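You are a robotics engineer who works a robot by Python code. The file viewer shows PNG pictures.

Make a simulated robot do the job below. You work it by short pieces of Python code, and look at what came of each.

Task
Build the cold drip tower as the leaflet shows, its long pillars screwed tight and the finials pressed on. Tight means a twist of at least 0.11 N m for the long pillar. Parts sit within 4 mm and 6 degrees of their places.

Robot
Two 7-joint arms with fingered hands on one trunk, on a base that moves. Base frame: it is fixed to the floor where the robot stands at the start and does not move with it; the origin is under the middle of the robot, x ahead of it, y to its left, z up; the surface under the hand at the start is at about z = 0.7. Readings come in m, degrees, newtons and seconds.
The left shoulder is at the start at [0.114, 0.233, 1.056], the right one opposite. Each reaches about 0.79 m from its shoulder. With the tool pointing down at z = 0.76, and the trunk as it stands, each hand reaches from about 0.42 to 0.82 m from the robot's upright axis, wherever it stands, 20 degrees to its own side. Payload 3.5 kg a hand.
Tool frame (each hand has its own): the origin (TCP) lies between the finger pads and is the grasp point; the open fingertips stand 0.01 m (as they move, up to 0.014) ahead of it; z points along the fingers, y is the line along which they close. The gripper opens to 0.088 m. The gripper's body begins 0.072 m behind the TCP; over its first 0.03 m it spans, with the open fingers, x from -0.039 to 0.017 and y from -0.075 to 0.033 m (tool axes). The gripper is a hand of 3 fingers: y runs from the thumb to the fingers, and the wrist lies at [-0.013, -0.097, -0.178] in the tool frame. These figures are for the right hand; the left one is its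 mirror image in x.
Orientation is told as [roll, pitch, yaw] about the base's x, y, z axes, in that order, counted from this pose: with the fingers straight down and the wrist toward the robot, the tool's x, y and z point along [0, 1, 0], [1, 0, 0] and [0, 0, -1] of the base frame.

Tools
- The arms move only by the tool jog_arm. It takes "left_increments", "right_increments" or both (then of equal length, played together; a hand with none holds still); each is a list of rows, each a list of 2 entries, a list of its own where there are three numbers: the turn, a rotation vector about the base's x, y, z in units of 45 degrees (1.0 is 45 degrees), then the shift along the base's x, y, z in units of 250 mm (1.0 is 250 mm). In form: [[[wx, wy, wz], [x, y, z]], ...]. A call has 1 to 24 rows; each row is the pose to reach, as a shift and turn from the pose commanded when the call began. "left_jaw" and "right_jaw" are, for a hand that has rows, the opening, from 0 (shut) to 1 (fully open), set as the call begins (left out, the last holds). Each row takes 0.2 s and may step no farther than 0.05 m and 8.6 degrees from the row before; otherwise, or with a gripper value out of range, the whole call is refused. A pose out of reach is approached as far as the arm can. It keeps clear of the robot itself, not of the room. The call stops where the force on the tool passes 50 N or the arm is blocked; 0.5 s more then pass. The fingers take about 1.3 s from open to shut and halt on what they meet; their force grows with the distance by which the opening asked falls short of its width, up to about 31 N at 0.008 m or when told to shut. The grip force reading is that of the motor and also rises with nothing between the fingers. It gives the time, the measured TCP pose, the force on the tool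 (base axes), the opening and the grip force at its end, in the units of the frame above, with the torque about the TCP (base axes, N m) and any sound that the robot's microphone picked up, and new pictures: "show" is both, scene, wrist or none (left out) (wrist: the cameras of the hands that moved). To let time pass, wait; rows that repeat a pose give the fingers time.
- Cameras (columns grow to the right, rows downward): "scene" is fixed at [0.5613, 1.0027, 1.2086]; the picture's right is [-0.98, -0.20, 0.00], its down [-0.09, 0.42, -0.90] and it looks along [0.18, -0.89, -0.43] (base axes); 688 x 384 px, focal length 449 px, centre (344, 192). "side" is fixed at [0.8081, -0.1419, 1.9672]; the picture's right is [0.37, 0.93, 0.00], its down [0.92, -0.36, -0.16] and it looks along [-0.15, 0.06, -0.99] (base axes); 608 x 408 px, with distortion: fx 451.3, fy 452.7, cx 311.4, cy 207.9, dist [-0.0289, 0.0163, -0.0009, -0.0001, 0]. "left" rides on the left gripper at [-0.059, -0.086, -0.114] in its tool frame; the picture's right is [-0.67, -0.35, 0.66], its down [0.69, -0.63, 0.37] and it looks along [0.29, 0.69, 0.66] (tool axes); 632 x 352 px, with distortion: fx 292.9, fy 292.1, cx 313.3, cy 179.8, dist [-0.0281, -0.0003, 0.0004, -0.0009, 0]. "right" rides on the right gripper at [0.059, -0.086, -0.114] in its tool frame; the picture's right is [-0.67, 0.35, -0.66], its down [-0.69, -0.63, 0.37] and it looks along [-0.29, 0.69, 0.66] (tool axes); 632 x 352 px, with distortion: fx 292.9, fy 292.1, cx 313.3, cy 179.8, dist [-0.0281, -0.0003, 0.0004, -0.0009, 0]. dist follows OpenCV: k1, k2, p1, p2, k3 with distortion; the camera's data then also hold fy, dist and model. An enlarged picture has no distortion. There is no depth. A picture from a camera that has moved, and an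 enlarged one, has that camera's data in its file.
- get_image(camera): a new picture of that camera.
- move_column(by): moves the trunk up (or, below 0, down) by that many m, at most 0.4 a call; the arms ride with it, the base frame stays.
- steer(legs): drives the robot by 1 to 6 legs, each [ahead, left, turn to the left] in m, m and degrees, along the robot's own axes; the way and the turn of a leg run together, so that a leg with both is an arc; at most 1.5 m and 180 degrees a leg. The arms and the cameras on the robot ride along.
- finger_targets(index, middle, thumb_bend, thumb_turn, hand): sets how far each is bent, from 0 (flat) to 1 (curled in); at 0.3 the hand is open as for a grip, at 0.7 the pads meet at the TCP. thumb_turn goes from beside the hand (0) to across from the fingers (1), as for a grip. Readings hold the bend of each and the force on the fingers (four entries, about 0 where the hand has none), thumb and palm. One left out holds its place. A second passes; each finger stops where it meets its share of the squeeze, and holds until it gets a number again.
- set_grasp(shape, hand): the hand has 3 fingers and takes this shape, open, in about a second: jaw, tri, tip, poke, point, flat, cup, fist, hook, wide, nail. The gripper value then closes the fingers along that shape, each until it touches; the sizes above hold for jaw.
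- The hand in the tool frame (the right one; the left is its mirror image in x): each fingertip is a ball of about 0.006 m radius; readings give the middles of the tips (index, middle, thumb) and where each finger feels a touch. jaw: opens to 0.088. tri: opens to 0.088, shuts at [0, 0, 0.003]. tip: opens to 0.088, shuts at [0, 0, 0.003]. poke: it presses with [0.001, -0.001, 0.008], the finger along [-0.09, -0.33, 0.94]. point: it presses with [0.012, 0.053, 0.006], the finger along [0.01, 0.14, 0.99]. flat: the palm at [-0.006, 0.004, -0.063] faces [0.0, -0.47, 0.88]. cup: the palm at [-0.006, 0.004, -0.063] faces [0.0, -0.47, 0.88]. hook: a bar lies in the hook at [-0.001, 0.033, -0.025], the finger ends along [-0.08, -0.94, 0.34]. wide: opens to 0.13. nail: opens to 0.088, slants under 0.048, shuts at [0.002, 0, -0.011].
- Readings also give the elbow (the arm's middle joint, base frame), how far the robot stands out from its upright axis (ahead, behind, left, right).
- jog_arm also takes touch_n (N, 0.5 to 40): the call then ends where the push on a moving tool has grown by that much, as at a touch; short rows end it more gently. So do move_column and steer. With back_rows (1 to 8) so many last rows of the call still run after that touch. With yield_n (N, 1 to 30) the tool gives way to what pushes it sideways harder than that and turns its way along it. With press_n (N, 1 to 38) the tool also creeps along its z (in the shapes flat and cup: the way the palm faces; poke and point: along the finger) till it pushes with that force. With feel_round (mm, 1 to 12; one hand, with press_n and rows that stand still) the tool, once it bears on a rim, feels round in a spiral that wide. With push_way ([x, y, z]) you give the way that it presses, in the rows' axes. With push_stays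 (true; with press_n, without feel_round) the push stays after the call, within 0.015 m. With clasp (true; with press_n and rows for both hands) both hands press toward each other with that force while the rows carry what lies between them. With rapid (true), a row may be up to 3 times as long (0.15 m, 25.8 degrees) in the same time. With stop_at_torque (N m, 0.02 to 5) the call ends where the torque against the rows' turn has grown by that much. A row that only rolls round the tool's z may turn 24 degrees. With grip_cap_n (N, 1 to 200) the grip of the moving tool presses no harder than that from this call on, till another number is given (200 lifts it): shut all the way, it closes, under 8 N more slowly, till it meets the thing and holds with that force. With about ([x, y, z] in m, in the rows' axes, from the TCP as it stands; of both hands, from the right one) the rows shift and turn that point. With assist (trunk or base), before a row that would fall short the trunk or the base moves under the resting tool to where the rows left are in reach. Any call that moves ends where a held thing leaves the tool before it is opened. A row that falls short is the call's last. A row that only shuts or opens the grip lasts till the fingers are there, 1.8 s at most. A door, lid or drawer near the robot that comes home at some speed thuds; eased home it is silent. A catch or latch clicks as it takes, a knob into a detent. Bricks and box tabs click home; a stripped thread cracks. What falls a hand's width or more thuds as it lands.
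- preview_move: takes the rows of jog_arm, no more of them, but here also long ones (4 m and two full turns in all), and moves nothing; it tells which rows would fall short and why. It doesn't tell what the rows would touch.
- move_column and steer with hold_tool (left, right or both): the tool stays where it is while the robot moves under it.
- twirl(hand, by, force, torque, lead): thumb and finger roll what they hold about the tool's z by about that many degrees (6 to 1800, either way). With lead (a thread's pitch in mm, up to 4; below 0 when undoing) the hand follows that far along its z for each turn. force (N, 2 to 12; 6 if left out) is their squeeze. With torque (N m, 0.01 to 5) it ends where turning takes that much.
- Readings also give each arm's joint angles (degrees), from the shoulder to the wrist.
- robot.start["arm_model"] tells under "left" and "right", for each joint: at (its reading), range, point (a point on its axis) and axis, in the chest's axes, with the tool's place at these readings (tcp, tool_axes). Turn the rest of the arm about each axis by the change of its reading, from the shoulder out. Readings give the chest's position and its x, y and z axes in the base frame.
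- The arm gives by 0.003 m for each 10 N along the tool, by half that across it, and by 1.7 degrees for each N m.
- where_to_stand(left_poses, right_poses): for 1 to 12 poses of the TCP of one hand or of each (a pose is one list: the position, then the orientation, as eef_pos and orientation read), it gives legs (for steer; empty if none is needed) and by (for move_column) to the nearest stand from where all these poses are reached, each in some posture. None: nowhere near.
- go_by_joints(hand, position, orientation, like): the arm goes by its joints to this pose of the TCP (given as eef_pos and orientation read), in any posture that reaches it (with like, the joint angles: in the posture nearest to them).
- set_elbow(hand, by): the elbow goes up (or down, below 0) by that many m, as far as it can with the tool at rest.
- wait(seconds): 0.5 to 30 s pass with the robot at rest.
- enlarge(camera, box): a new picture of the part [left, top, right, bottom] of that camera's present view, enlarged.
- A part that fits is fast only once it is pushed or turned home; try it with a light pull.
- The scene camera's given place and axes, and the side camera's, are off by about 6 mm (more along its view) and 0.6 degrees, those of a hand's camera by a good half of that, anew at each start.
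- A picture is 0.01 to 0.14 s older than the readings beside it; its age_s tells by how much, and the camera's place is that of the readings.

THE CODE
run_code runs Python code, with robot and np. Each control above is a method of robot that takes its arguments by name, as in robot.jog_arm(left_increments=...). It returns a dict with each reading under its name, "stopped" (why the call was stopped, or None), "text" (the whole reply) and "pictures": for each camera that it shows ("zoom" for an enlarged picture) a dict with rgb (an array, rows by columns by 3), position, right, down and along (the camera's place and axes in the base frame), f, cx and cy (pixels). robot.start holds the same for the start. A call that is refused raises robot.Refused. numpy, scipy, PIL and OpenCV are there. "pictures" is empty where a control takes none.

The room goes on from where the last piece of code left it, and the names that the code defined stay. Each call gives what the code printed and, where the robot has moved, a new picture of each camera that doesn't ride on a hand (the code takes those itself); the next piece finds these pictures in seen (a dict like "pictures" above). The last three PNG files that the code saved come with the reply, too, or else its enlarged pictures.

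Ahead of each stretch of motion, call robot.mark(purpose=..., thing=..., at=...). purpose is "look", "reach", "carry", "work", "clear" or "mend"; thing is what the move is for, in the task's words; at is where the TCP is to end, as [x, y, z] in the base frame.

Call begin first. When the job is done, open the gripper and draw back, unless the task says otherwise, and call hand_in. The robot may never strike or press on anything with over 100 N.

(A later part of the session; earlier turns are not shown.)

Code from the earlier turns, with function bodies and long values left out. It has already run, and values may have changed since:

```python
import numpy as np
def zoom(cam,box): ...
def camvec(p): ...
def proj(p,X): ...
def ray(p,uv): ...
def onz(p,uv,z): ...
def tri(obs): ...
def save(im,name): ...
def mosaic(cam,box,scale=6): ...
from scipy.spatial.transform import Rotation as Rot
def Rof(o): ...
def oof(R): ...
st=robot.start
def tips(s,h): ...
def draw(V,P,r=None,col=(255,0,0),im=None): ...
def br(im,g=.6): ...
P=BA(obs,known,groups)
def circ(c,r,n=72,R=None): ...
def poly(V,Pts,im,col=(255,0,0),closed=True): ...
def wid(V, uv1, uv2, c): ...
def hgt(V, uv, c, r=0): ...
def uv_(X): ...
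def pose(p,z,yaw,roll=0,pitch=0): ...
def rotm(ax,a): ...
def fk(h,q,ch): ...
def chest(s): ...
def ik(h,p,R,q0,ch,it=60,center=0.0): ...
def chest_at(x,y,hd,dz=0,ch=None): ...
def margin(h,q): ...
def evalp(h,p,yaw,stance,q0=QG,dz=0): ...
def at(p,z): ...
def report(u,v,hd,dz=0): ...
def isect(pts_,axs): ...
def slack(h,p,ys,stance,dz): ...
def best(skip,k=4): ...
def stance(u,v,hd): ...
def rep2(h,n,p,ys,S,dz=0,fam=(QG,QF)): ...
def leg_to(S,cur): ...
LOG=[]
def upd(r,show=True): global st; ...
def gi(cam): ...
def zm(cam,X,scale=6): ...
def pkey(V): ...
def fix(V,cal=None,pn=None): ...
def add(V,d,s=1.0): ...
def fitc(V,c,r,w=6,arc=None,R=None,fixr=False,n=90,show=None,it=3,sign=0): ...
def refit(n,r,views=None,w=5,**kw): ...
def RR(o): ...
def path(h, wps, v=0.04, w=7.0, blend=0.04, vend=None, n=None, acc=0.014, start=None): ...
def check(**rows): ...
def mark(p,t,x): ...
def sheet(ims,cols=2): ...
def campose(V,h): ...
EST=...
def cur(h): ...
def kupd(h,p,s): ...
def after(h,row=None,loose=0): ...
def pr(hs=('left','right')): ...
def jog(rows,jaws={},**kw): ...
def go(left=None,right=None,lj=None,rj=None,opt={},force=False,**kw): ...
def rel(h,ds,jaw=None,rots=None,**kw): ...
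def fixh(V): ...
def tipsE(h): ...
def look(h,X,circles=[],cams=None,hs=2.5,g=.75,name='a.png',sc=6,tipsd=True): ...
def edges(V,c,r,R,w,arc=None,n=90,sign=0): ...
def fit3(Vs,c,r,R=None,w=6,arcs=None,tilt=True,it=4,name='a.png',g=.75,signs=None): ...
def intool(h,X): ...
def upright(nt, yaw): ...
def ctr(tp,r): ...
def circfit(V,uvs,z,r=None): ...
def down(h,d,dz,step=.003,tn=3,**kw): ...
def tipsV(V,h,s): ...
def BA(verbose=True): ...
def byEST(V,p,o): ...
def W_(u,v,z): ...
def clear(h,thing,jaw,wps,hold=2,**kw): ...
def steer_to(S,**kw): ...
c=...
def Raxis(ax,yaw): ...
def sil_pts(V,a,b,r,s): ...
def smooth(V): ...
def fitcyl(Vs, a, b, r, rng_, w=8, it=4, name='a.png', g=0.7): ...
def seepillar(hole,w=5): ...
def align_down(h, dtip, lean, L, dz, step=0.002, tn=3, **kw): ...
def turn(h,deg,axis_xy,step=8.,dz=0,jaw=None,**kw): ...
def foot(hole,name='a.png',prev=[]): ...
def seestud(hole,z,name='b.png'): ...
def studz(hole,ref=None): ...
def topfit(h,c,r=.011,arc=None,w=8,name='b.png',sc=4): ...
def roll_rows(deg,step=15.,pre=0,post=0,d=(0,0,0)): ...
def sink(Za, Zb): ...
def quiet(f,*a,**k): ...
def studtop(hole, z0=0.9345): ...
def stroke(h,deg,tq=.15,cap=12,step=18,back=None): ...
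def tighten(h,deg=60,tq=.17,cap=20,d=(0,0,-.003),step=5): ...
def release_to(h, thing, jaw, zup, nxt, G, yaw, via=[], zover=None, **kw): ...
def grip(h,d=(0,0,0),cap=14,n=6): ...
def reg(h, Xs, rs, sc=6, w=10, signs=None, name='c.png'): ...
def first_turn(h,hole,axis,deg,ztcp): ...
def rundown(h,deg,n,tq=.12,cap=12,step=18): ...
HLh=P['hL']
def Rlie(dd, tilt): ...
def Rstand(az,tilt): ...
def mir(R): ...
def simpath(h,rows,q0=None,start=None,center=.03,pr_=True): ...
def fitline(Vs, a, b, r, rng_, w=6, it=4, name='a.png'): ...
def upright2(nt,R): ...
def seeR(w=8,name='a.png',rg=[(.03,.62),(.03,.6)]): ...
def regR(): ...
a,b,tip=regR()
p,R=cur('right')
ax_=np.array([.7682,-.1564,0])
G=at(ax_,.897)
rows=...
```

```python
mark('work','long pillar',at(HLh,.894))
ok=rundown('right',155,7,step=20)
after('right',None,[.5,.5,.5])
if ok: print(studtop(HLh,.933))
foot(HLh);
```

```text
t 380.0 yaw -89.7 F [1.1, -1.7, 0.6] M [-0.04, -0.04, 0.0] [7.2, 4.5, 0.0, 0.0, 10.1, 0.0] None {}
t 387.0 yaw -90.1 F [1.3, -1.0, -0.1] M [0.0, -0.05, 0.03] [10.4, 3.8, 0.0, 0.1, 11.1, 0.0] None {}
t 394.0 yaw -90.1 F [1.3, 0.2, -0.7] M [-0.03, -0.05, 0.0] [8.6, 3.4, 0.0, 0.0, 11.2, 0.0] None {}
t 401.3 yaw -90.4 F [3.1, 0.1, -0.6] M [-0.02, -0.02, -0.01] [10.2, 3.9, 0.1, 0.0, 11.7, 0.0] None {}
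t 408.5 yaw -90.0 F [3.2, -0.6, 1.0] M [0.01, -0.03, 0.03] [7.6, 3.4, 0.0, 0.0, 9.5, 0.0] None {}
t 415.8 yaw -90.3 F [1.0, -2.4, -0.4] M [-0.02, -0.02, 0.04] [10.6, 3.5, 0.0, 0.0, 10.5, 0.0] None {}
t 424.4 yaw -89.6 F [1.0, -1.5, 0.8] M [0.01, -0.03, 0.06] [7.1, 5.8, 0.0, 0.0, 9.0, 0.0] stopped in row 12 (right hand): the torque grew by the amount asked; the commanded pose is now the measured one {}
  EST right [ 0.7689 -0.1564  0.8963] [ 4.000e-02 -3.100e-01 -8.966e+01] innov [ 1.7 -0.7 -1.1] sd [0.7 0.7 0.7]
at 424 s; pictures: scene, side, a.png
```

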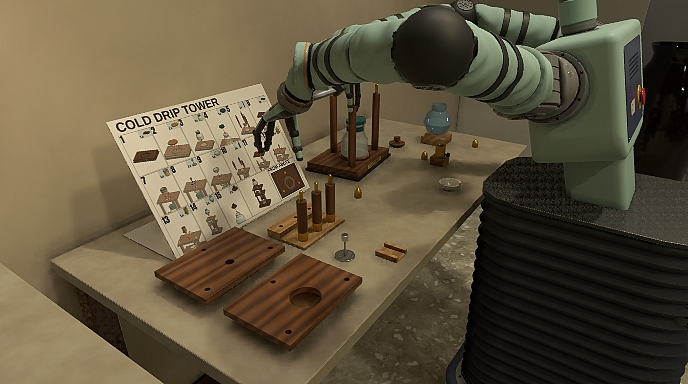

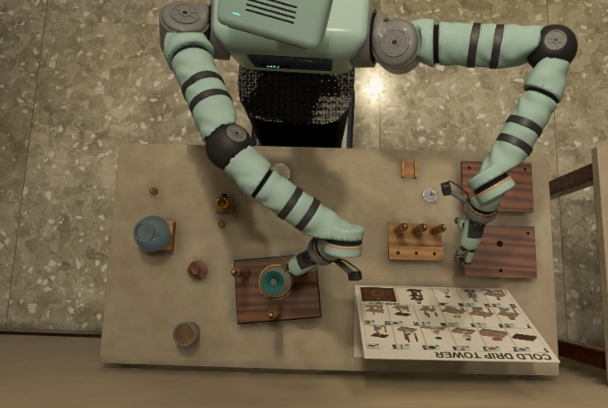

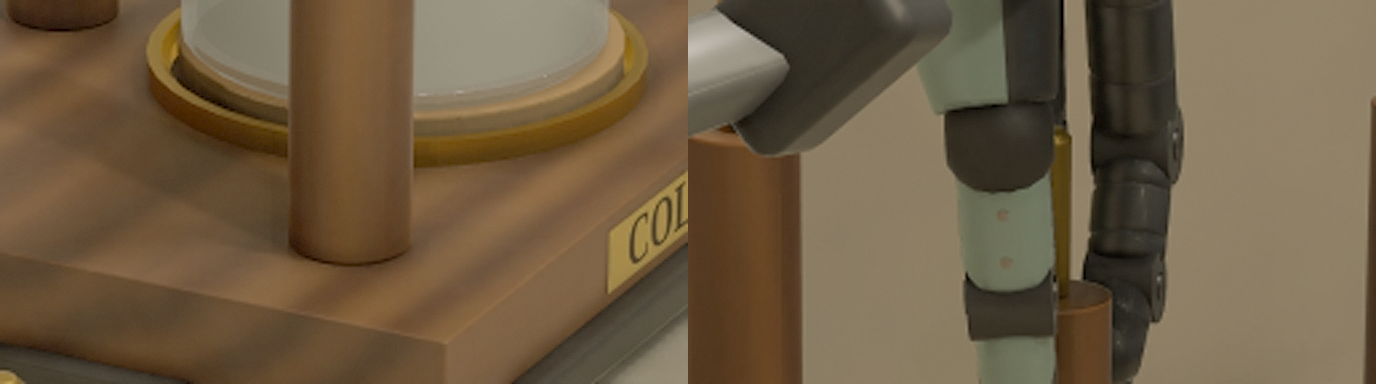

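```python
upd(robot.jog_arm(right_increments=roll_rows(85,22,pre=2),right_jaw=.37),False)
tighten('right',deg=80,d=(0,0,-.003),step=5)
print(st['text'].split('\n')[-1])
```

```text
t 429.1 stopped: None {'left_mean force': [-0.04, 0.27, 0.04], 'right_mean force': [0.62, 0.51, 0.09], 'right_touch': [[0.0041, 0.009, 0.0034], [-0.0068, 0.0077, 0.003], [0.0, -0.0118, 0.0017]]}
  right [0.7687, -0.1566, 0.8942] [0.3, -0.1, -4.7] F [0.8, 0.9, 0.8] M [0.0, -0.05, -0.02] open 0.0153 grip 14.6 [9.4, 3.9, 0.0, 0.1, 12.2, 0.0] q [109, 35, -80, 89, 86, -78, 87]
t 432.1 stopped: stopped in row 9 (right hand): the torque grew by the amount asked; the commanded pose is now the measured one {'right_touch': [[0.0072, 0.0105, 0.0032], [-0.0049, 0.0056, 0.0021], [0.0012, -0.0108, 0.0025]], 'stopped in row 9 (right hand)': 'the torque grew by the amount asked; the commanded pose is now the measured one'}
  right [0.7674, -0.1582, 0.8934] [0.3, -0.2, -38.7] F [-6.5, -6.0, 0.5] M [-0.02, -0.03, 0.04] open 0.0129 grip 20.3 [15.7, 2.8, 0.0, 0.1, 20.5, 0.0] q [117, 26, -88, 82, 97, -98, 128]
[[0.0071, 0.0121, 0.0031], [-0.0094, 0.0087, 0.0019], [0.0009, -0.0144, 0.0018]]
stopped in row 9 (right hand): the torque grew by the amount asked; the commanded pose is now the measured one
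at 432 s; pictures: scene, side
```

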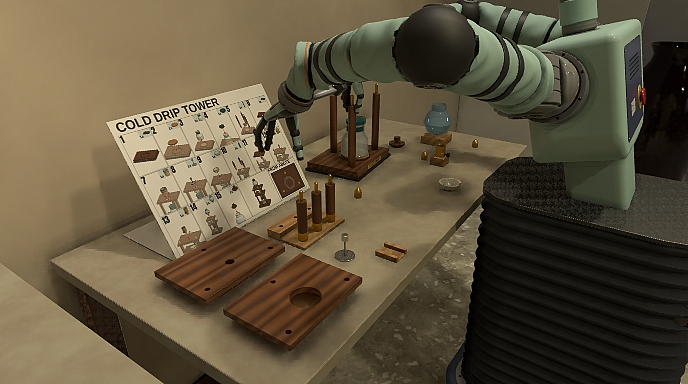

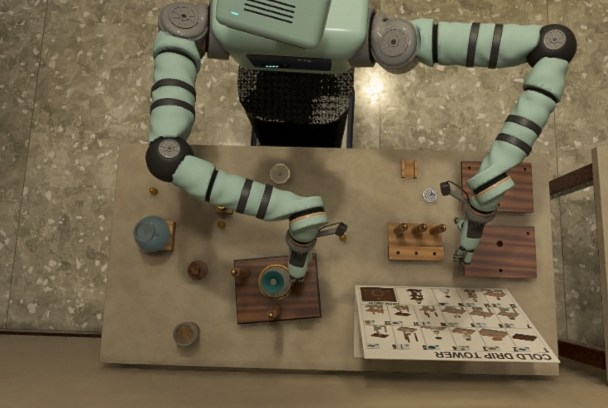

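```python
import inspect
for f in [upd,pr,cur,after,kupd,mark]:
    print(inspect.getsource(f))
print(EST)
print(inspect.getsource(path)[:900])
after('right',None,[3,3,3])
print(cur('right'))
Vs=look('right',np.array([*HLh[:2],0.80]),sc=2.2,hs=1.5)
```

```text
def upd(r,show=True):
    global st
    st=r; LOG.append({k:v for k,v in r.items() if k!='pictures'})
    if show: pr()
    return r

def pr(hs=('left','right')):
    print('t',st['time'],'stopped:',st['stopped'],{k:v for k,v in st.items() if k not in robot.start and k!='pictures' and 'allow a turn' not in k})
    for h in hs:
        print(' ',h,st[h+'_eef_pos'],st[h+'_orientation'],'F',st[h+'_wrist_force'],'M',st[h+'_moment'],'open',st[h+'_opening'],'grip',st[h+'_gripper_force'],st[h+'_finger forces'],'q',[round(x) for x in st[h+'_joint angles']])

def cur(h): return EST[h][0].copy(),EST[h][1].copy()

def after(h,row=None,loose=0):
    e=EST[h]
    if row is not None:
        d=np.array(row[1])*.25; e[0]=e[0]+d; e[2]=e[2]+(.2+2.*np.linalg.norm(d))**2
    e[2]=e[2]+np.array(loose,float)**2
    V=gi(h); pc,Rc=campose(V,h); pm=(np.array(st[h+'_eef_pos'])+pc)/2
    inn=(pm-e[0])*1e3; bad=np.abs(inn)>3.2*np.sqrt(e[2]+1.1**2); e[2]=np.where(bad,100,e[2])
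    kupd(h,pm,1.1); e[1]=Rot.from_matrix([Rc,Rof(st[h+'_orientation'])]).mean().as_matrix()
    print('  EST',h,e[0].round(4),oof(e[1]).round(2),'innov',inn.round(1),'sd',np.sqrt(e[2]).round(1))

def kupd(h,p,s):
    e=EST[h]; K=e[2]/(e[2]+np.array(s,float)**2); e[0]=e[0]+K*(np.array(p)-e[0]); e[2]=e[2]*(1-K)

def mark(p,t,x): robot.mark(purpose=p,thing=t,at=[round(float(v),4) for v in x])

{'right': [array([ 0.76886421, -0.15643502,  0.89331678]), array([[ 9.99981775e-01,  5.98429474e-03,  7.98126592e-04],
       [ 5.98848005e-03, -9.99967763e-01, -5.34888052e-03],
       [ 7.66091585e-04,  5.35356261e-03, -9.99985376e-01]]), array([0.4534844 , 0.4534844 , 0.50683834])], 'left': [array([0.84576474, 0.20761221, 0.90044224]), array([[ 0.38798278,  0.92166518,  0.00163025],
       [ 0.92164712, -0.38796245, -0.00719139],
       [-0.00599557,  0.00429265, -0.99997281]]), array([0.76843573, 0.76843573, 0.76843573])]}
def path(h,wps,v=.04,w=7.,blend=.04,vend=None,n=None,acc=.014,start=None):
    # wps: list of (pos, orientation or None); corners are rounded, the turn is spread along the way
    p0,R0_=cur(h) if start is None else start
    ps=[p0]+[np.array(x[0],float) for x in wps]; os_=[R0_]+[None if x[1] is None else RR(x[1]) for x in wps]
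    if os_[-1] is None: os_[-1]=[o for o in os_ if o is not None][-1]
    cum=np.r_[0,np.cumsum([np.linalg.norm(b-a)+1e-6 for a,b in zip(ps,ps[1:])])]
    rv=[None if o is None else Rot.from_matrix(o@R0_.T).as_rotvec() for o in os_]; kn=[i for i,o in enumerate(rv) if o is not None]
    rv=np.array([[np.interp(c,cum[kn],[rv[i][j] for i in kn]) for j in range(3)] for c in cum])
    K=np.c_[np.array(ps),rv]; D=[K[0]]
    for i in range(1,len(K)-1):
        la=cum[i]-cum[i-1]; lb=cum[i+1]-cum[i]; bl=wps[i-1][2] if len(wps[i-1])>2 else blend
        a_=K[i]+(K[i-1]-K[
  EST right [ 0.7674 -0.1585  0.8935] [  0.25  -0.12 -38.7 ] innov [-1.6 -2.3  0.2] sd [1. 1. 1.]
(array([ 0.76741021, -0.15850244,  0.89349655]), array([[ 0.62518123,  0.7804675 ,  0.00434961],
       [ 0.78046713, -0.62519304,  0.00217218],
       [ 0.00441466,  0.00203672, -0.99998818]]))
at 432 s; pictures: a.png
```

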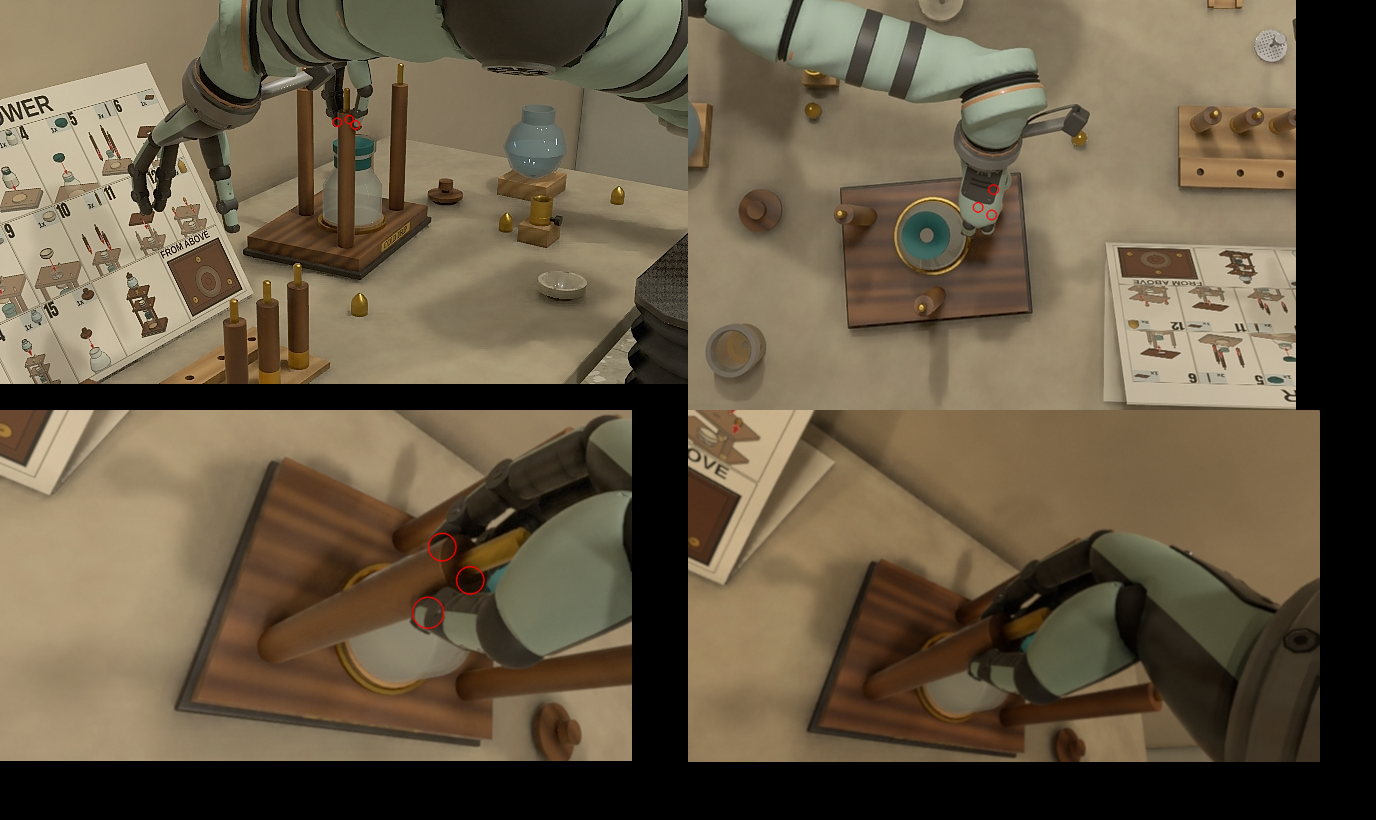

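```python
for L in LOG:
    if L['stopped'] and 'torque' in L['stopped'] or L['time']>415:
        h='right'
        print(L['time'],L[h+'_eef_pos'],L[h+'_orientation'],L[h+'_wrist_force'],L[h+'_moment'],L[h+'_gripper_force'],L[h+'_finger forces'],L[h+'_fingertips'],(L['stopped'] or '')[:40])
print(ctr(st['right_fingertips'],.011))
```

```text
241.1 [0.673, -0.5044, 0.9209] [0.2, -0.2, -29.6] [-0.3, -1.0, -0.4] [0.0, -0.04, -0.03] 0.0 [0.0, 0.0, 0.0, 0.1, 0.1, 0.0] [[0.005, 0.0451, 0.0037], [-0.0092, 0.0454, 0.0039], [-0.0005, -0.0466, 0.0029]] stopped in row 7 (left hand): the torque
415.8 [0.769, -0.1576, 0.8961] [0.1, 0.0, -90.3] [1.0, -2.4, -0.4] [-0.02, -0.02, 0.04] 12.2 [10.6, 3.5, 0.0, 0.0, 10.5, 0.0] [[0.0058, 0.012, 0.0044], [-0.0095, 0.0115, 0.0025], [0.001, -0.0151, 0.0028]] 
419.5 [0.7692, -0.1551, 0.8968] [0.3, -0.4, 65.5] [-0.6, -0.3, -0.6] [-0.04, 0.0, 0.0] 0.0 [0.0, 0.0, 0.1, 0.0, 0.1, 0.0] [[0.0052, 0.0233, 0.0035], [-0.0105, 0.0225, 0.0041], [0.0006, -0.0232, 0.0032]] 
424.4 [0.7698, -0.1557, 0.8967] [0.0, -0.4, -89.6] [1.0, -1.5, 0.8] [0.01, -0.03, 0.06] 12.0 [7.1, 5.8, 0.0, 0.0, 9.0, 0.0] [[0.0062, 0.0123, 0.0031], [-0.0098, 0.0114, 0.0034], [0.0029, -0.015, 0.002]] stopped in row 12 (right hand): the torq
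427.4 [0.7682, -0.1572, 0.8978] [0.2, -0.1, -4.6] [-0.1, -0.7, 1.2] [0.0, 0.02, 0.04] 0.1 [0.1, 0.0, 0.1, 0.1, 0.0, 0.1] [[0.0054, 0.0227, 0.0029], [-0.0086, 0.0229, 0.0038], [-0.0004, -0.0233, 0.0028]] 
429.1 [0.7687, -0.1566, 0.8942] [0.3, -0.1, -4.7] [0.8, 0.9, 0.8] [0.0, -0.05, -0.02] 14.6 [9.4, 3.9, 0.0, 0.1, 12.2, 0.0] [[0.0057, 0.0135, 0.0028], [-0.0091, 0.0124, 0.0023], [-0.0006, -0.0151, 0.0021]] 
432.1 [0.7674, -0.1582, 0.8934] [0.3, -0.2, -38.7] [-6.5, -6.0, 0.5] [-0.02, -0.03, 0.04] 20.3 [15.7, 2.8, 0.0, 0.1, 20.5, 0.0] [[0.0071, 0.0121, 0.0031], [-0.0094, 0.0087, 0.0019], [0.0009, -0.0144, 0.0018]] stopped in row 9 (right hand): the torqu
[ 0.00108969 -0.0004691   0.01393219]
at 432 s; pictures: none, as the robot has not moved
```

```python
for L in LOG:
    for h in ('left','right'):
        if abs(L[h+'_moment'][2])>.075 and L[h+'_gripper_force']>5:
            print(h,L['time'],L[h+'_eef_pos'],L[h+'_orientation'],L[h+'_wrist_force'],L[h+'_moment'],L[h+'_gripper_force'],L[h+'_finger forces'],L[h+'_fingertips'],(L['stopped'] or '')[:60])
print(foot(HLh))
```

```text
left 233.8 [0.8423, -0.2614, 0.8983] [-0.2, -0.4, -89.9] [-8.6, 1.4, -1.1] [-0.03, 0.04, 0.09] 11.9 [6.4, 4.3, 0.0, 0.1, 14.9, 0.0] [[-0.0052, 0.0104, 0.0032], [0.0082, 0.0123, 0.0028], [-0.0038, -0.0145, 0.0015]] 
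left 241.1 [0.8442, -0.2606, 0.8939] [0.5, -0.1, -48.4] [-0.3, 0.1, -0.5] [-0.01, -0.09, 0.17] 20.6 [10.9, 12.9, 0.1, 0.1, 21.6, 0.1] [[-0.0044, 0.0128, 0.0025], [0.0089, 0.0119, 0.0035], [-0.0042, -0.014, 0.0022]] stopped in row 7 (left hand): the torque grew by the amount 
left 324.9 [0.7223, -0.3052, 0.8931] [0.0, -0.1, -111.7] [-2.5, 1.9, -0.2] [-0.03, 0.0, 0.11] 19.9 [11.1, 9.5, 0.0, 0.0, 19.6, 0.0] [[-0.0069, 0.0119, 0.0022], [0.0099, 0.0119, 0.0027], [-0.0027, -0.0127, 0.003]] 
left 326.7 [0.7237, -0.306, 0.8939] [-0.3, 0.0, -128.6] [-6.7, 7.3, -0.4] [0.03, -0.01, 0.17] 20.2 [13.6, 10.3, 0.0, 0.0, 23.8, 0.1] [[-0.0045, 0.0126, 0.003], [0.0099, 0.0111, 0.0025], [-0.0031, -0.014, 0.0031]] 
left 327.2 [0.7237, -0.306, 0.8939] [-0.3, 0.1, -128.6] [-6.8, 8.2, 1.4] [0.0, 0.03, 0.19] 19.6 [13.7, 9.9, 0.0, 0.0, 24.1, 0.0] [[-0.0045, 0.0126, 0.003], [0.0099, 0.0111, 0.0025], [-0.0031, -0.014, 0.0031]] 
[array([[[ 95,  78,  57],
        [ 95,  78,  59],
        [ 98,  80,  61],
        ...,
        [121,  90,  66],
        [120,  89,  62],
        [121,  90,  62]],

       [[ 95,  80,  61],
        [ 95,  78,  59],
        [ 98,  80,  61],
        ...,
        [120,  90,  62],
        [120,  90,  62],
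        [120,  89,  62]],

       [[ 94,  78,  57],
        [ 95,  78,  59],
        [ 97,  80,  59],
        ...,
        [120,  92,  62],
        [122,  93,  64],
        [121,  90,  64]],

       ...,

       [[156, 128,  67],
        [157, 130,  67],
        [158, 130,  67],
        ...,
        [155, 143, 120],
        [155, 143, 120],
        [154, 142, 118]],

       [[158, 130,  67],
        [159, 131,  69],
        [160, 132,  67],
        ...,
        [155, 143, 120],
        [155, 143, 119],
        [154, 143, 119]],

       [[160, 132,  72],
        [162, 134,  72],
        [163, 134,  69],
        ...,
        [156, 144, 120],
        [155, 144, 121],
        [155, 144, 121]]], shape=(384, 688, 3), dtype=uint8), array([[[115, 122, 102],
        [117, 121, 102],
        [120, 122, 102],
        ...,
        [146, 130, 104],
        [145, 130, 104],
        [145, 131, 105]],

       [[114, 121, 102],
        [117, 122, 102],
        [121, 122, 102],
        ...,
        [145, 130, 104],
        [144, 130, 104],
        [144, 130, 104]],

       [[113, 120, 102],
        [116, 121, 101],
        [122, 123, 102],
        ...,
        [144, 129, 103],
        [144, 129, 103],
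        [143, 129, 102]],

       ...,

       [[ 88,  63,  36],
        [ 89,  64,  38],
        [ 88,  63,  36],
        ...,
        [ 66,  44,  26],
        [ 68,  48,  28],
        [ 68,  48,  28]],

       [[ 91,  67,  41],
        [ 88,  63,  38],
        [ 88,  62,  36],
        ...,
        [ 66,  45,  26],
        [ 68,  47,  28],
        [ 69,  48,  28]],

       [[ 89,  64,  38],
        [ 89,  64,  39],
        [ 88,  62,  38],
        ...,
        [ 66,  47,  26],
        [ 68,  47,  28],
        [ 69,  48,  30]]], shape=(384, 688, 3), dtype=uint8)]
at 432 s; pictures: a.png
```

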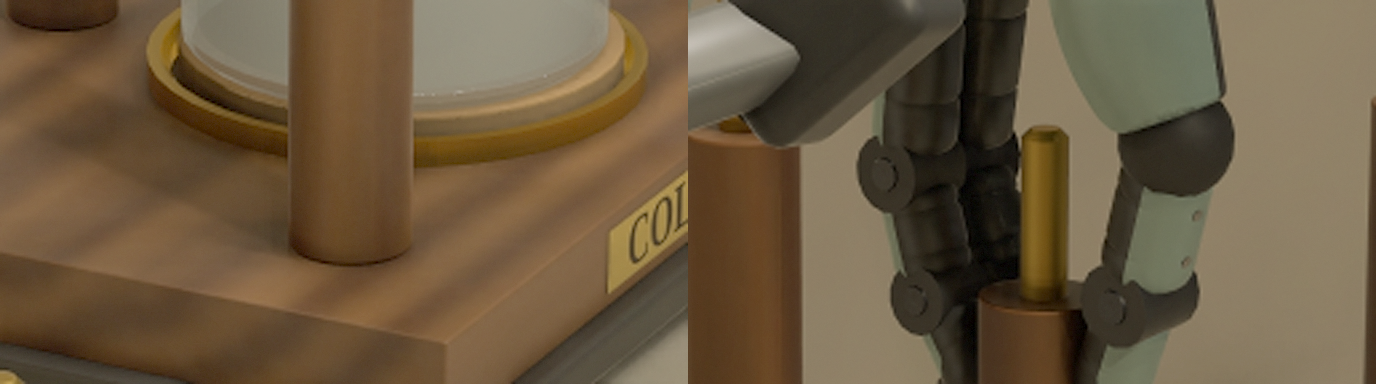

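```python
upd(robot.wait(0.5),False); pr(['right']); print(st['right_fingertips'])
c=np.array([*HLh[:2],.905]); cc=topfit('right',c)
```

```text
Traceback (most recent call last):
  File "code106", line 1, in <module>
    upd(robot.wait(0.5),False); pr(['right']); print(st['right_fingertips'])
        ~~~~~~~~~~^^^^^
TypeError: Robot.__getattr__.<locals>.call() takes 0 positional arguments but 1 was given
at 432 s; pictures: none, as the robot has not moved
```

```python
upd(robot.wait(seconds=0.5),False); pr(['right']); print(st['right_fingertips'])
c=np.array([*HLh[:2],.905]); cc=topfit('right',c)
```

```text
t 432.6 stopped: None {'left_mean force': [0.8, -0.1, -0.08], 'right_mean force': [-5.8, -6.09, 0.26], 'right_touch': [[-0.0004, 0.011, 0.0025], [-0.0067, 0.0072, 0.0015], [0.0011, -0.0105, 0.0025]]}
  right [0.7678, -0.1589, 0.8932] [0.3, -0.2, -38.7] F [-6.5, -6.5, -0.3] M [-0.02, -0.02, 0.16] open 0.0131 grip 19.7 [16.1, 3.8, 0.0, 0.0, 19.7, 0.0] q [117, 26, -88, 82, 97, -98, 128]
[[0.0003, 0.013, 0.0034], [-0.0094, 0.0087, 0.0019], [-0.0003, -0.0146, 0.0016]]
seen-expected [ 0.7 -1.8  0. ] in tool [  1.7   1.1 -11.5] res 0.91
at 433 s; pictures: scene, side, b.png
```

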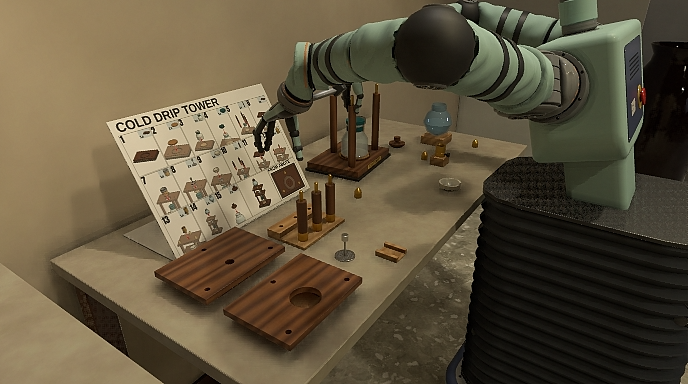

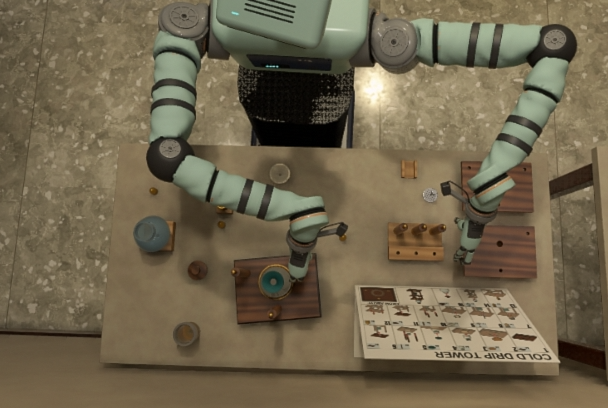

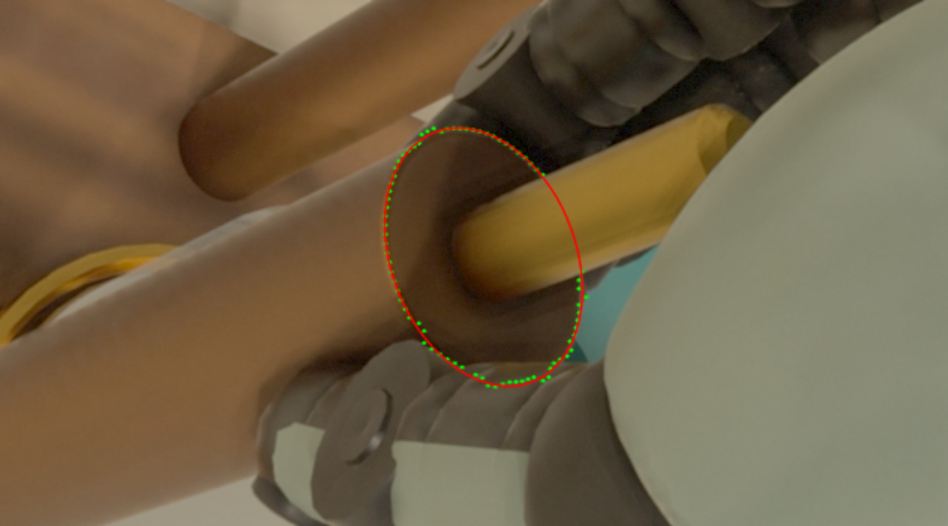

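```python
for i in range(3):
    upd(robot.wait(seconds=0.5),False); print(st['time'],st['right_moment'],st['right_wrist_force'],st['right_finger forces'],st['right_fingertips'],st['right_orientation'])
```

```text
433.1 [-0.02, 0.02, 0.02] [-9.2, -7.9, 0.0] [14.8, 1.1, 0.0, 0.0, 18.6, 0.0] [[0.0041, 0.0133, 0.0037], [-0.0088, 0.0079, 0.0019], [0.0019, -0.0135, 0.0014]] [0.2, -0.2, -38.8]
433.6 [-0.01, 0.0, 0.01] [-7.6, -5.4, 0.2] [13.5, 2.7, 0.0, 0.0, 19.0, 0.0] [[0.0087, 0.0115, 0.0028], [-0.0088, 0.0079, 0.0019], [0.0011, -0.0133, 0.002]] [0.2, -0.2, -38.8]
434.1 [-0.03, -0.01, 0.02] [-7.5, -6.4, 0.8] [15.4, 4.2, 0.0, 0.0, 19.5, 0.0] [[0.006, 0.0126, 0.0035], [-0.0095, 0.0094, 0.0017], [-0.0001, -0.0135, 0.0021]] [0.2, -0.2, -38.8]
at 434 s; pictures: scene, side
```

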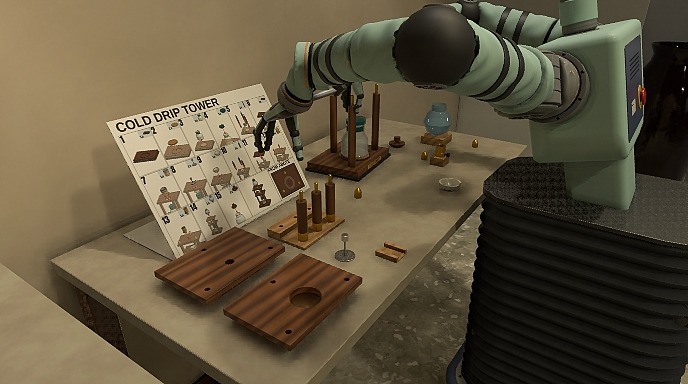

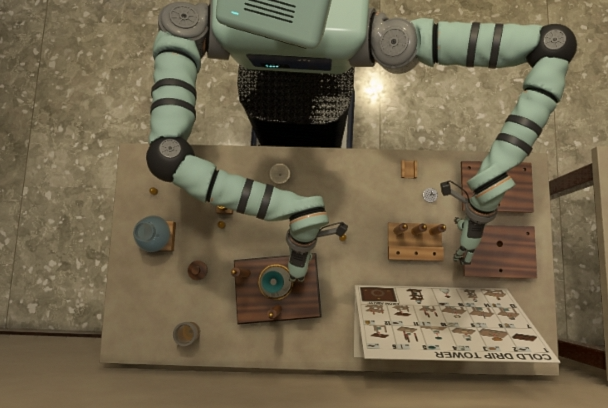

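```python
p,R=cur('right'); Rn=Rof([0,0,-5]); tgt=np.array([cc[0],cc[1],0.8935])+Rn@np.array([.0018,0,0])
print(p,tgt)
mark('work','long pillar',tgt)
rows=[[[0,0,0],[0,0,0]]]*2+path('right',[(tgt,-5)],w=12)
jog({'right':rows},{'right':.37})
cc=topfit('right',c)
```

```text
[ 0.76741021 -0.15850244  0.89349655] [ 0.76944274 -0.15604403  0.8935    ]
t 438.2 stopped: None {}
  right [0.7722, -0.1539, 0.8944] [0.3, 0.2, -4.8] F [1.1, 0.0, 0.3] M [-0.01, 0.0, 0.02] open 0.0323 grip 0.0 [0.0, 0.1, 0.0, 0.0, 0.0, 0.0] q [108, 34, -79, 88, 86, -79, 87]
  EST right [ 0.7709 -0.1553  0.8937] [ 0.24  0.21 -4.79] innov [3.1 1.7 0.4] sd [0.8 0.8 0.8]
seen-expected [ 1.3 -2.2  0. ] in tool [ -2.9  -0.8 -11.3] res 1.23
at 438 s; pictures: scene, side, b.png
```

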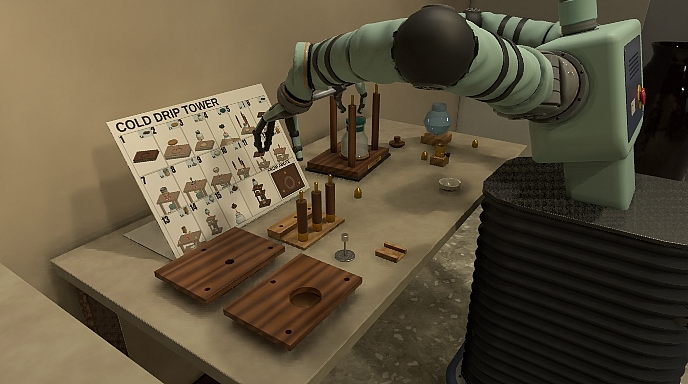

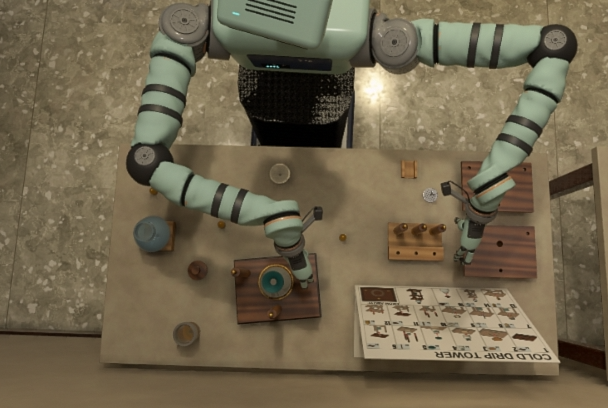

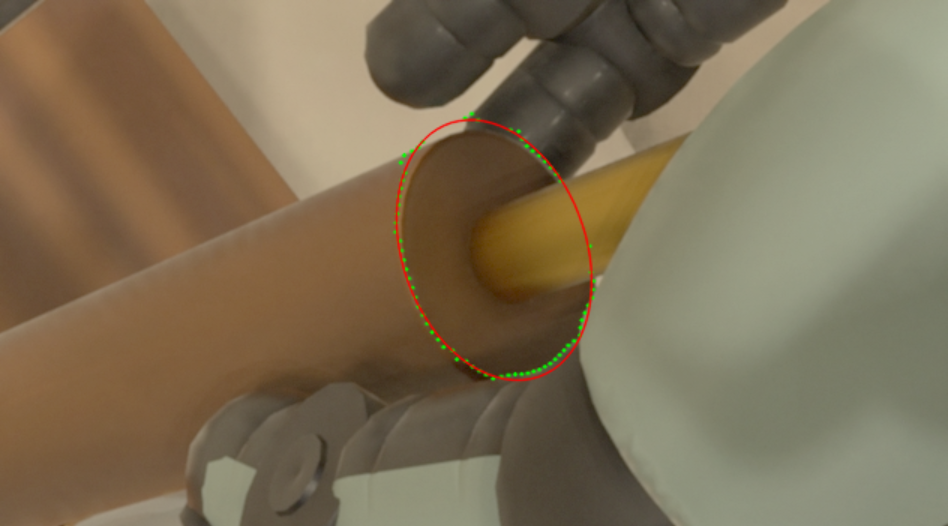

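```python
p,R=cur('right'); d=R@np.array([-.0005,-.0003,0]); d[2]=0
mark('work','long pillar',p+d)
grip('right',d,cap=19,n=8); print(ctr(st['right_fingertips'],.011))
```

```text
t 441.1 stopped: None {'left_mean force': [-0.1, -0.2, -0.16], 'right_mean force': [3.48, 8.22, -0.11], 'right_touch': [None, [-0.0077, 0.0068, 0.0039], None]}
  right [0.7731, -0.1509, 0.8945] [0.4, 0.1, -4.7] F [7.7, 10.5, 0.0] M [-0.04, -0.05, 0.05] open 0.0053 grip 19.8 [0.0, 8.6, 0.0, 0.1, 0.0, 0.0] q [108, 34, -79, 88, 86, -79, 87]
  EST right [ 0.7713 -0.1512  0.8935] [ 0.33  0.14 -4.7 ] innov [ 2.2  4.6 -0.5] sd [0.6 1.1 0.6]
  tips [[0.0086, 0.0024, 0.0019], [-0.0087, 0.0098, 0.0042], [0.0076, -0.0021, -0.0003]]
[-0.00166672  0.00232038  0.01026702]
at 441 s; pictures: scene, side
```

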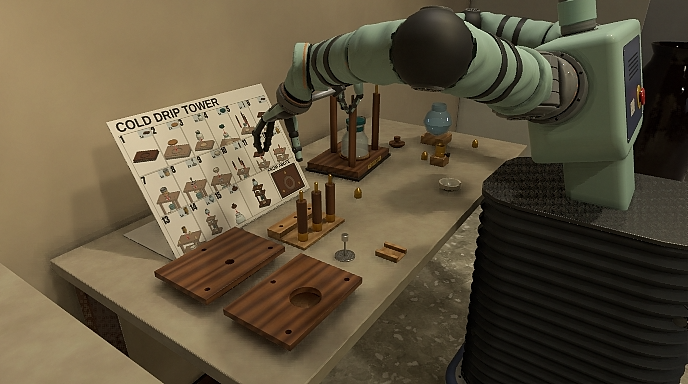

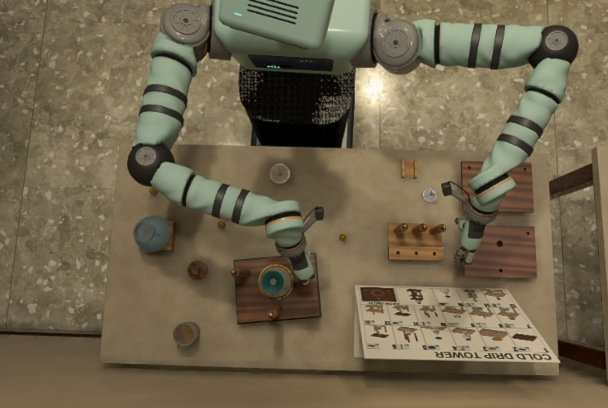

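```python
for L in LOG:
    if 236<L['time']<242 or 318<L['time']<328:
        h='left'
        print(L['time'],L[h+'_eef_pos'],L[h+'_orientation'],L[h+'_wrist_force'],L[h+'_moment'],L[h+'_gripper_force'],L[h+'_finger forces'],L[h+'_fingertips'],(ctr(L[h+'_fingertips'],.011)*1e3).round(1))
print(P['cuptop'])
Vs=look('right',np.array([*HLh[:2],0.90]),sc=5,hs=3)
```

```text
237.2 [0.8438, -0.2614, 0.8993] [0.1, -0.1, -19.8] [0.3, 0.6, -0.1] [0.0, 0.01, -0.02] 0.0 [0.0, 0.0, 0.0, 0.0, 0.0, 0.1] [[-0.0052, 0.0226, 0.0035], [0.0088, 0.0221, 0.0034], [-0.0004, -0.0237, 0.0027]] [ 1.  -0.2 23.6]
238.7 [0.8443, -0.2609, 0.8939] [0.1, 0.0, -19.8] [0.7, 0.0, -0.3] [0.01, 0.0, 0.01] 13.9 [7.5, 4.8, 0.0, 0.0, 12.5, 0.1] [[-0.0044, 0.0128, 0.0025], [0.0086, 0.0117, 0.0029], [-0.0003, -0.0153, 0.0029]] [ 1.  -0.8 14.6]
241.1 [0.8442, -0.2606, 0.8939] [0.5, -0.1, -48.4] [-0.3, 0.1, -0.5] [-0.01, -0.09, 0.17] 20.6 [10.9, 12.9, 0.1, 0.1, 21.6, 0.1] [[-0.0044, 0.0128, 0.0025], [0.0089, 0.0119, 0.0035], [-0.0042, -0.014, 0.0022]] [ 1.4 -0.6 14.6]
319.4 [0.7226, -0.3075, 0.8931] [0.1, 0.0, 9.9] [-0.5, -0.8, -0.1] [0.01, -0.02, -0.01] 14.4 [8.5, 4.9, 0.0, 0.1, 13.9, 0.0] [[-0.0052, 0.0125, 0.0042], [0.0098, 0.0136, 0.0034], [0.0001, -0.0141, 0.0031]] [ 3.2  0.4 14.8]
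324.9 [0.7223, -0.3052, 0.8931] [0.0, -0.1, -111.7] [-2.5, 1.9, -0.2] [-0.03, 0.0, 0.11] 19.9 [11.1, 9.5, 0.0, 0.0, 19.6, 0.0] [[-0.0069, 0.0119, 0.0022], [0.0099, 0.0119, 0.0027], [-0.0027, -0.0127, 0.003]] [ 1.5  0.7 14. ]
326.7 [0.7237, -0.306, 0.8939] [-0.3, 0.0, -128.6] [-6.7, 7.3, -0.4] [0.03, -0.01, 0.17] 20.2 [13.6, 10.3, 0.0, 0.0, 23.8, 0.1] [[-0.0045, 0.0126, 0.003], [0.0099, 0.0111, 0.0025], [-0.0031, -0.014, 0.0031]] [ 1.4 -0.4 14.3]
327.2 [0.7237, -0.306, 0.8939] [-0.3, 0.1, -128.6] [-6.8, 8.2, 1.4] [0.0, 0.03, 0.19] 19.6 [13.7, 9.9, 0.0, 0.0, 24.1, 0.0] [[-0.0045, 0.0126, 0.003], [0.0099, 0.0111, 0.0025], [-0.0031, -0.014, 0.0031]] [ 1.4 -0.4 14.3]
[ 0.81372257 -0.50527746  0.76807081]
at 441 s; pictures: a.png
```

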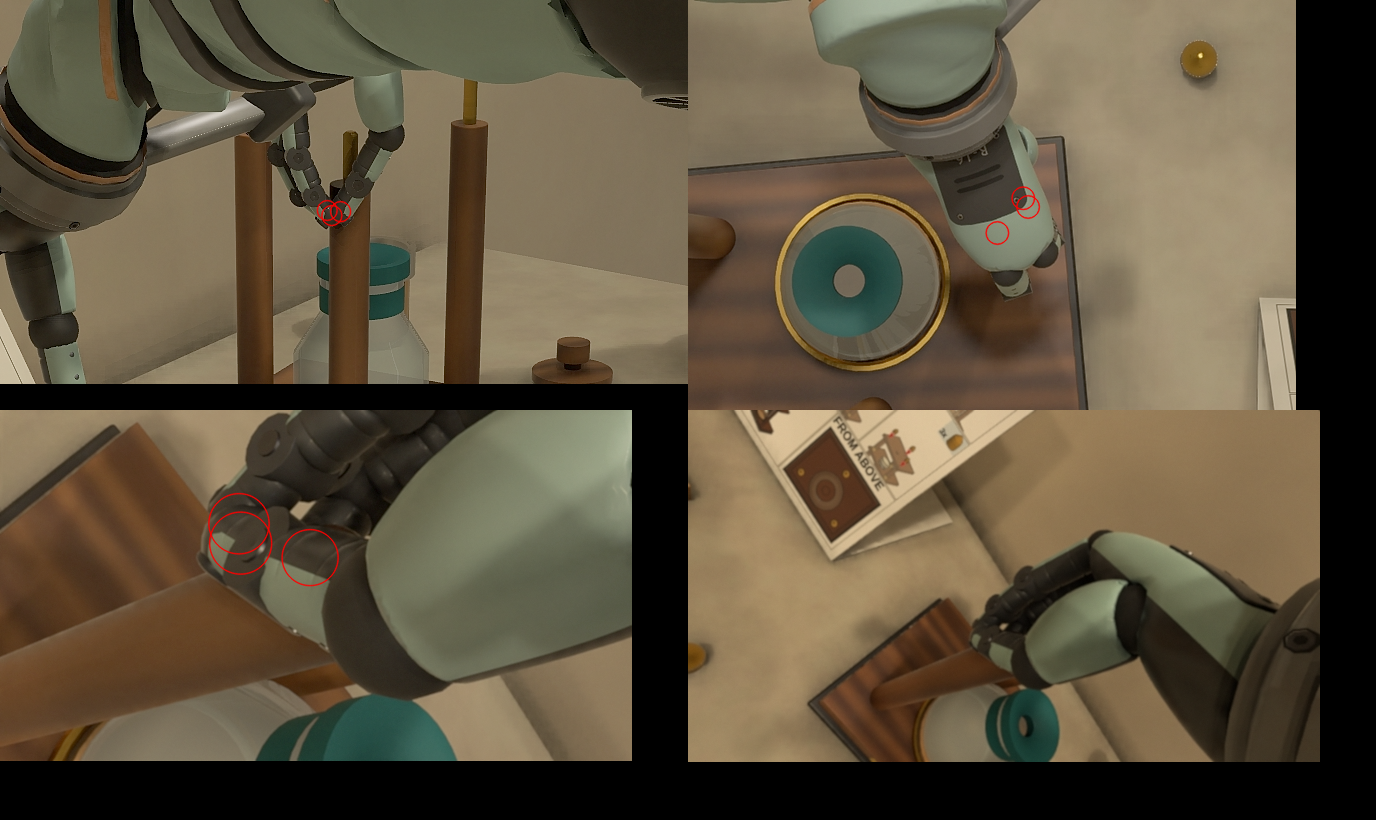

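```python
p,R=cur('right'); up=np.array([HLh[0]+.001,HLh[1],.962])
mark('clear','long pillar',up)
rows=[[[0,0,0],[0,0,0]]]*3+path('right',[(up,None)],v=.03,acc=.02,vend=.03)
jog({'right':rows},{'right':.45})
CUP=P['cuptop'].copy(); Gr=at(CUP,.80)
Rl=Rof([0,0,-15]); Gl=np.array([HLh[0],HLh[1],.922])-Rl@np.array([.0015,0,0])
wl=[(np.array([.835,.13,.965]),None,.05),(at(Gl,.965),-15,.025),(Gl,-15)]
wr=[(np.array([.775,-.33,.975]),None,.05),(at(CUP,.88),-30,.06),(Gr,-30)]
print(check(left=path('left',wl,n=20),right=path('right',wr,n=20)))
o=simpath('right',path('right',wr)); o=simpath('left',path('left',wl))
print(check(right=path('right',wr+[(at(CUP,.762),-30)],n=20)))
```

```text
t 444.9 stopped: None {}
  right [0.7714, -0.1585, 0.9621] [0.4, 0.2, -4.7] F [0.0, 0.4, -0.2] M [0.01, -0.02, 0.03] open 0.0403 grip 0.1 [0.1, 0.1, 0.0, 0.0, 0.1, 0.0] q [114, 36, -76, 86, 96, -84, 84]
  EST right [ 0.77   -0.1572  0.9619] [ 0.3   0.28 -4.66] innov [ 1.3 -2.3 -0.3] sd [0.6 0.8 0.6]
True
    [113.  37. -76.  85.  96. -84.  83.] 0.0 elb [ 0.46 -0.37  1.13] wr [ 0.67 -0.17  1.14] tcp [ 0.77 -0.17  0.96]
    [111.  46. -75.  84.  97. -83.  78.] 0.0 elb [ 0.43 -0.41  1.12] wr [ 0.68 -0.25  1.15] tcp [ 0.77 -0.26  0.97]
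    [105.  51. -74.  74.  95. -79.  68.] 0.0 elb [ 0.41 -0.43  1.11] wr [ 0.69 -0.35  1.13] tcp [ 0.78 -0.37  0.95]
    [ 99.  46. -73.  52.  91. -69.  54.] 0.0 elb [ 0.43 -0.42  1.07] wr [ 0.71 -0.44  1.07] tcp [ 0.81 -0.47  0.9 ]
    [ 94.  38. -73.  35.  88. -59.  44.] 0.0 elb [ 0.45 -0.4   1.03] wr [ 0.72 -0.47  1.  ] tcp [ 0.81 -0.51  0.82]
    [ 92.  36. -73.  33.  88. -56.  43.] 0.0 elb [ 0.45 -0.39  1.02] wr [ 0.72 -0.47  0.98] tcp [ 0.81 -0.51  0.8 ]
    [ 89. 109. -79. 117.  93. -54.  56.] 0.0 elb [0.57 0.46 1.14] wr [0.76 0.25 1.08] tcp [0.84 0.2  0.91]
    [ 97. 100. -73. 118.  98. -74.  74.] 0.0 elb [0.61 0.43 1.14] wr [0.75 0.18 1.13] tcp [0.83 0.13 0.96]
    [105.  80. -74. 117.  98. -91.  98.] 0.0 elb [0.67 0.34 1.13] wr [0.72 0.06 1.14] tcp [0.81 0.02 0.96]
    [ 112.   59.  -78.  106.  100. -100.  114.] 0.0 elb [0.7  0.23 1.14] wr [ 0.69 -0.05  1.14] tcp [ 0.78 -0.09  0.96]
    [ 113.   46.  -81.   97.   97. -101.  119.] 0.0 elb [0.7  0.17 1.13] wr [ 0.68 -0.12  1.12] tcp [ 0.77 -0.16  0.94]
    [ 111.   46.  -81.   98.   95. -100.  120.] 0.0 elb [0.7  0.17 1.12] wr [ 0.68 -0.12  1.1 ] tcp [ 0.77 -0.16  0.92]
True
at 445 s; pictures: scene, side
```

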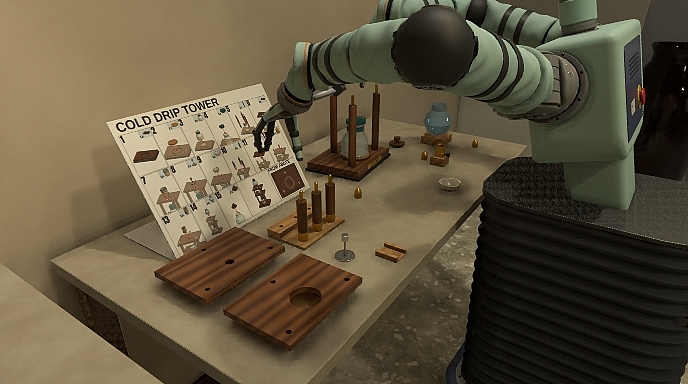

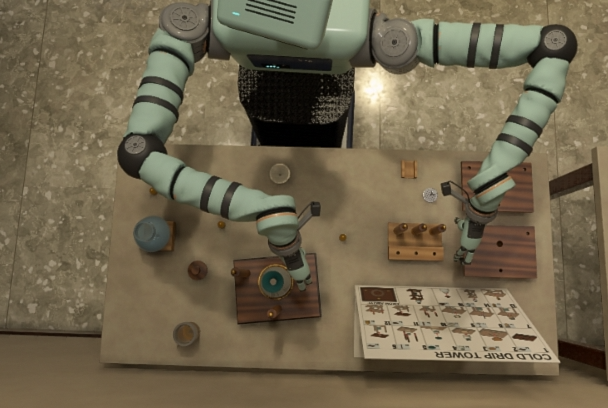

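```python
mark('reach','long pillar',Gl)
go(left=wl,right=wr,lj=.40,rj=.9)
c=np.array([*HLh[:2],.905]); cc=topfit('left',c)
Vs=look('left',np.array([*HLh[:2],0.915]),sc=6,hs=3)
```

```text
rows 15 t 448.8 stopped: None {}
  left [0.7674, -0.1567, 0.9212] [0.1, 0.0, -14.9] F [0.0, 0.7, 0.9] M [-0.05, 0.01, -0.03] open 0.0361 grip 0.0 [0.0, 0.1, 0.1, 0.0, 0.0, 0.1] q [111, 46, -81, 99, 95, -100, 121]
  right [0.8142, -0.5092, 0.7984] [-0.1, -0.4, -30.0] F [-0.3, -0.2, -0.9] M [-0.01, -0.02, -0.05] open 0.0809 grip 0.0 [0.1, 0.1, 0.0, 0.1, 0.0, 0.0] q [92, 38, -75, 36, 87, -56, 45]
  EST left [ 0.7682 -0.1575  0.9217] [  0.05   0.05 -15.01] innov [ 0.  -0.  -0.6] sd [0.8 0.8 0.8]
  EST right [ 0.8141 -0.5077  0.7991] [ -0.13  -0.4  -30.02] innov [ 0.7 -4.4 -1.8] sd [0.8 0.8 0.8]
seen-expected [ 1.3 -1.1  0. ] in tool [ 0.8  1.5 16.7] res 0.27
at 449 s; pictures: scene, side, b.png, a.png
```

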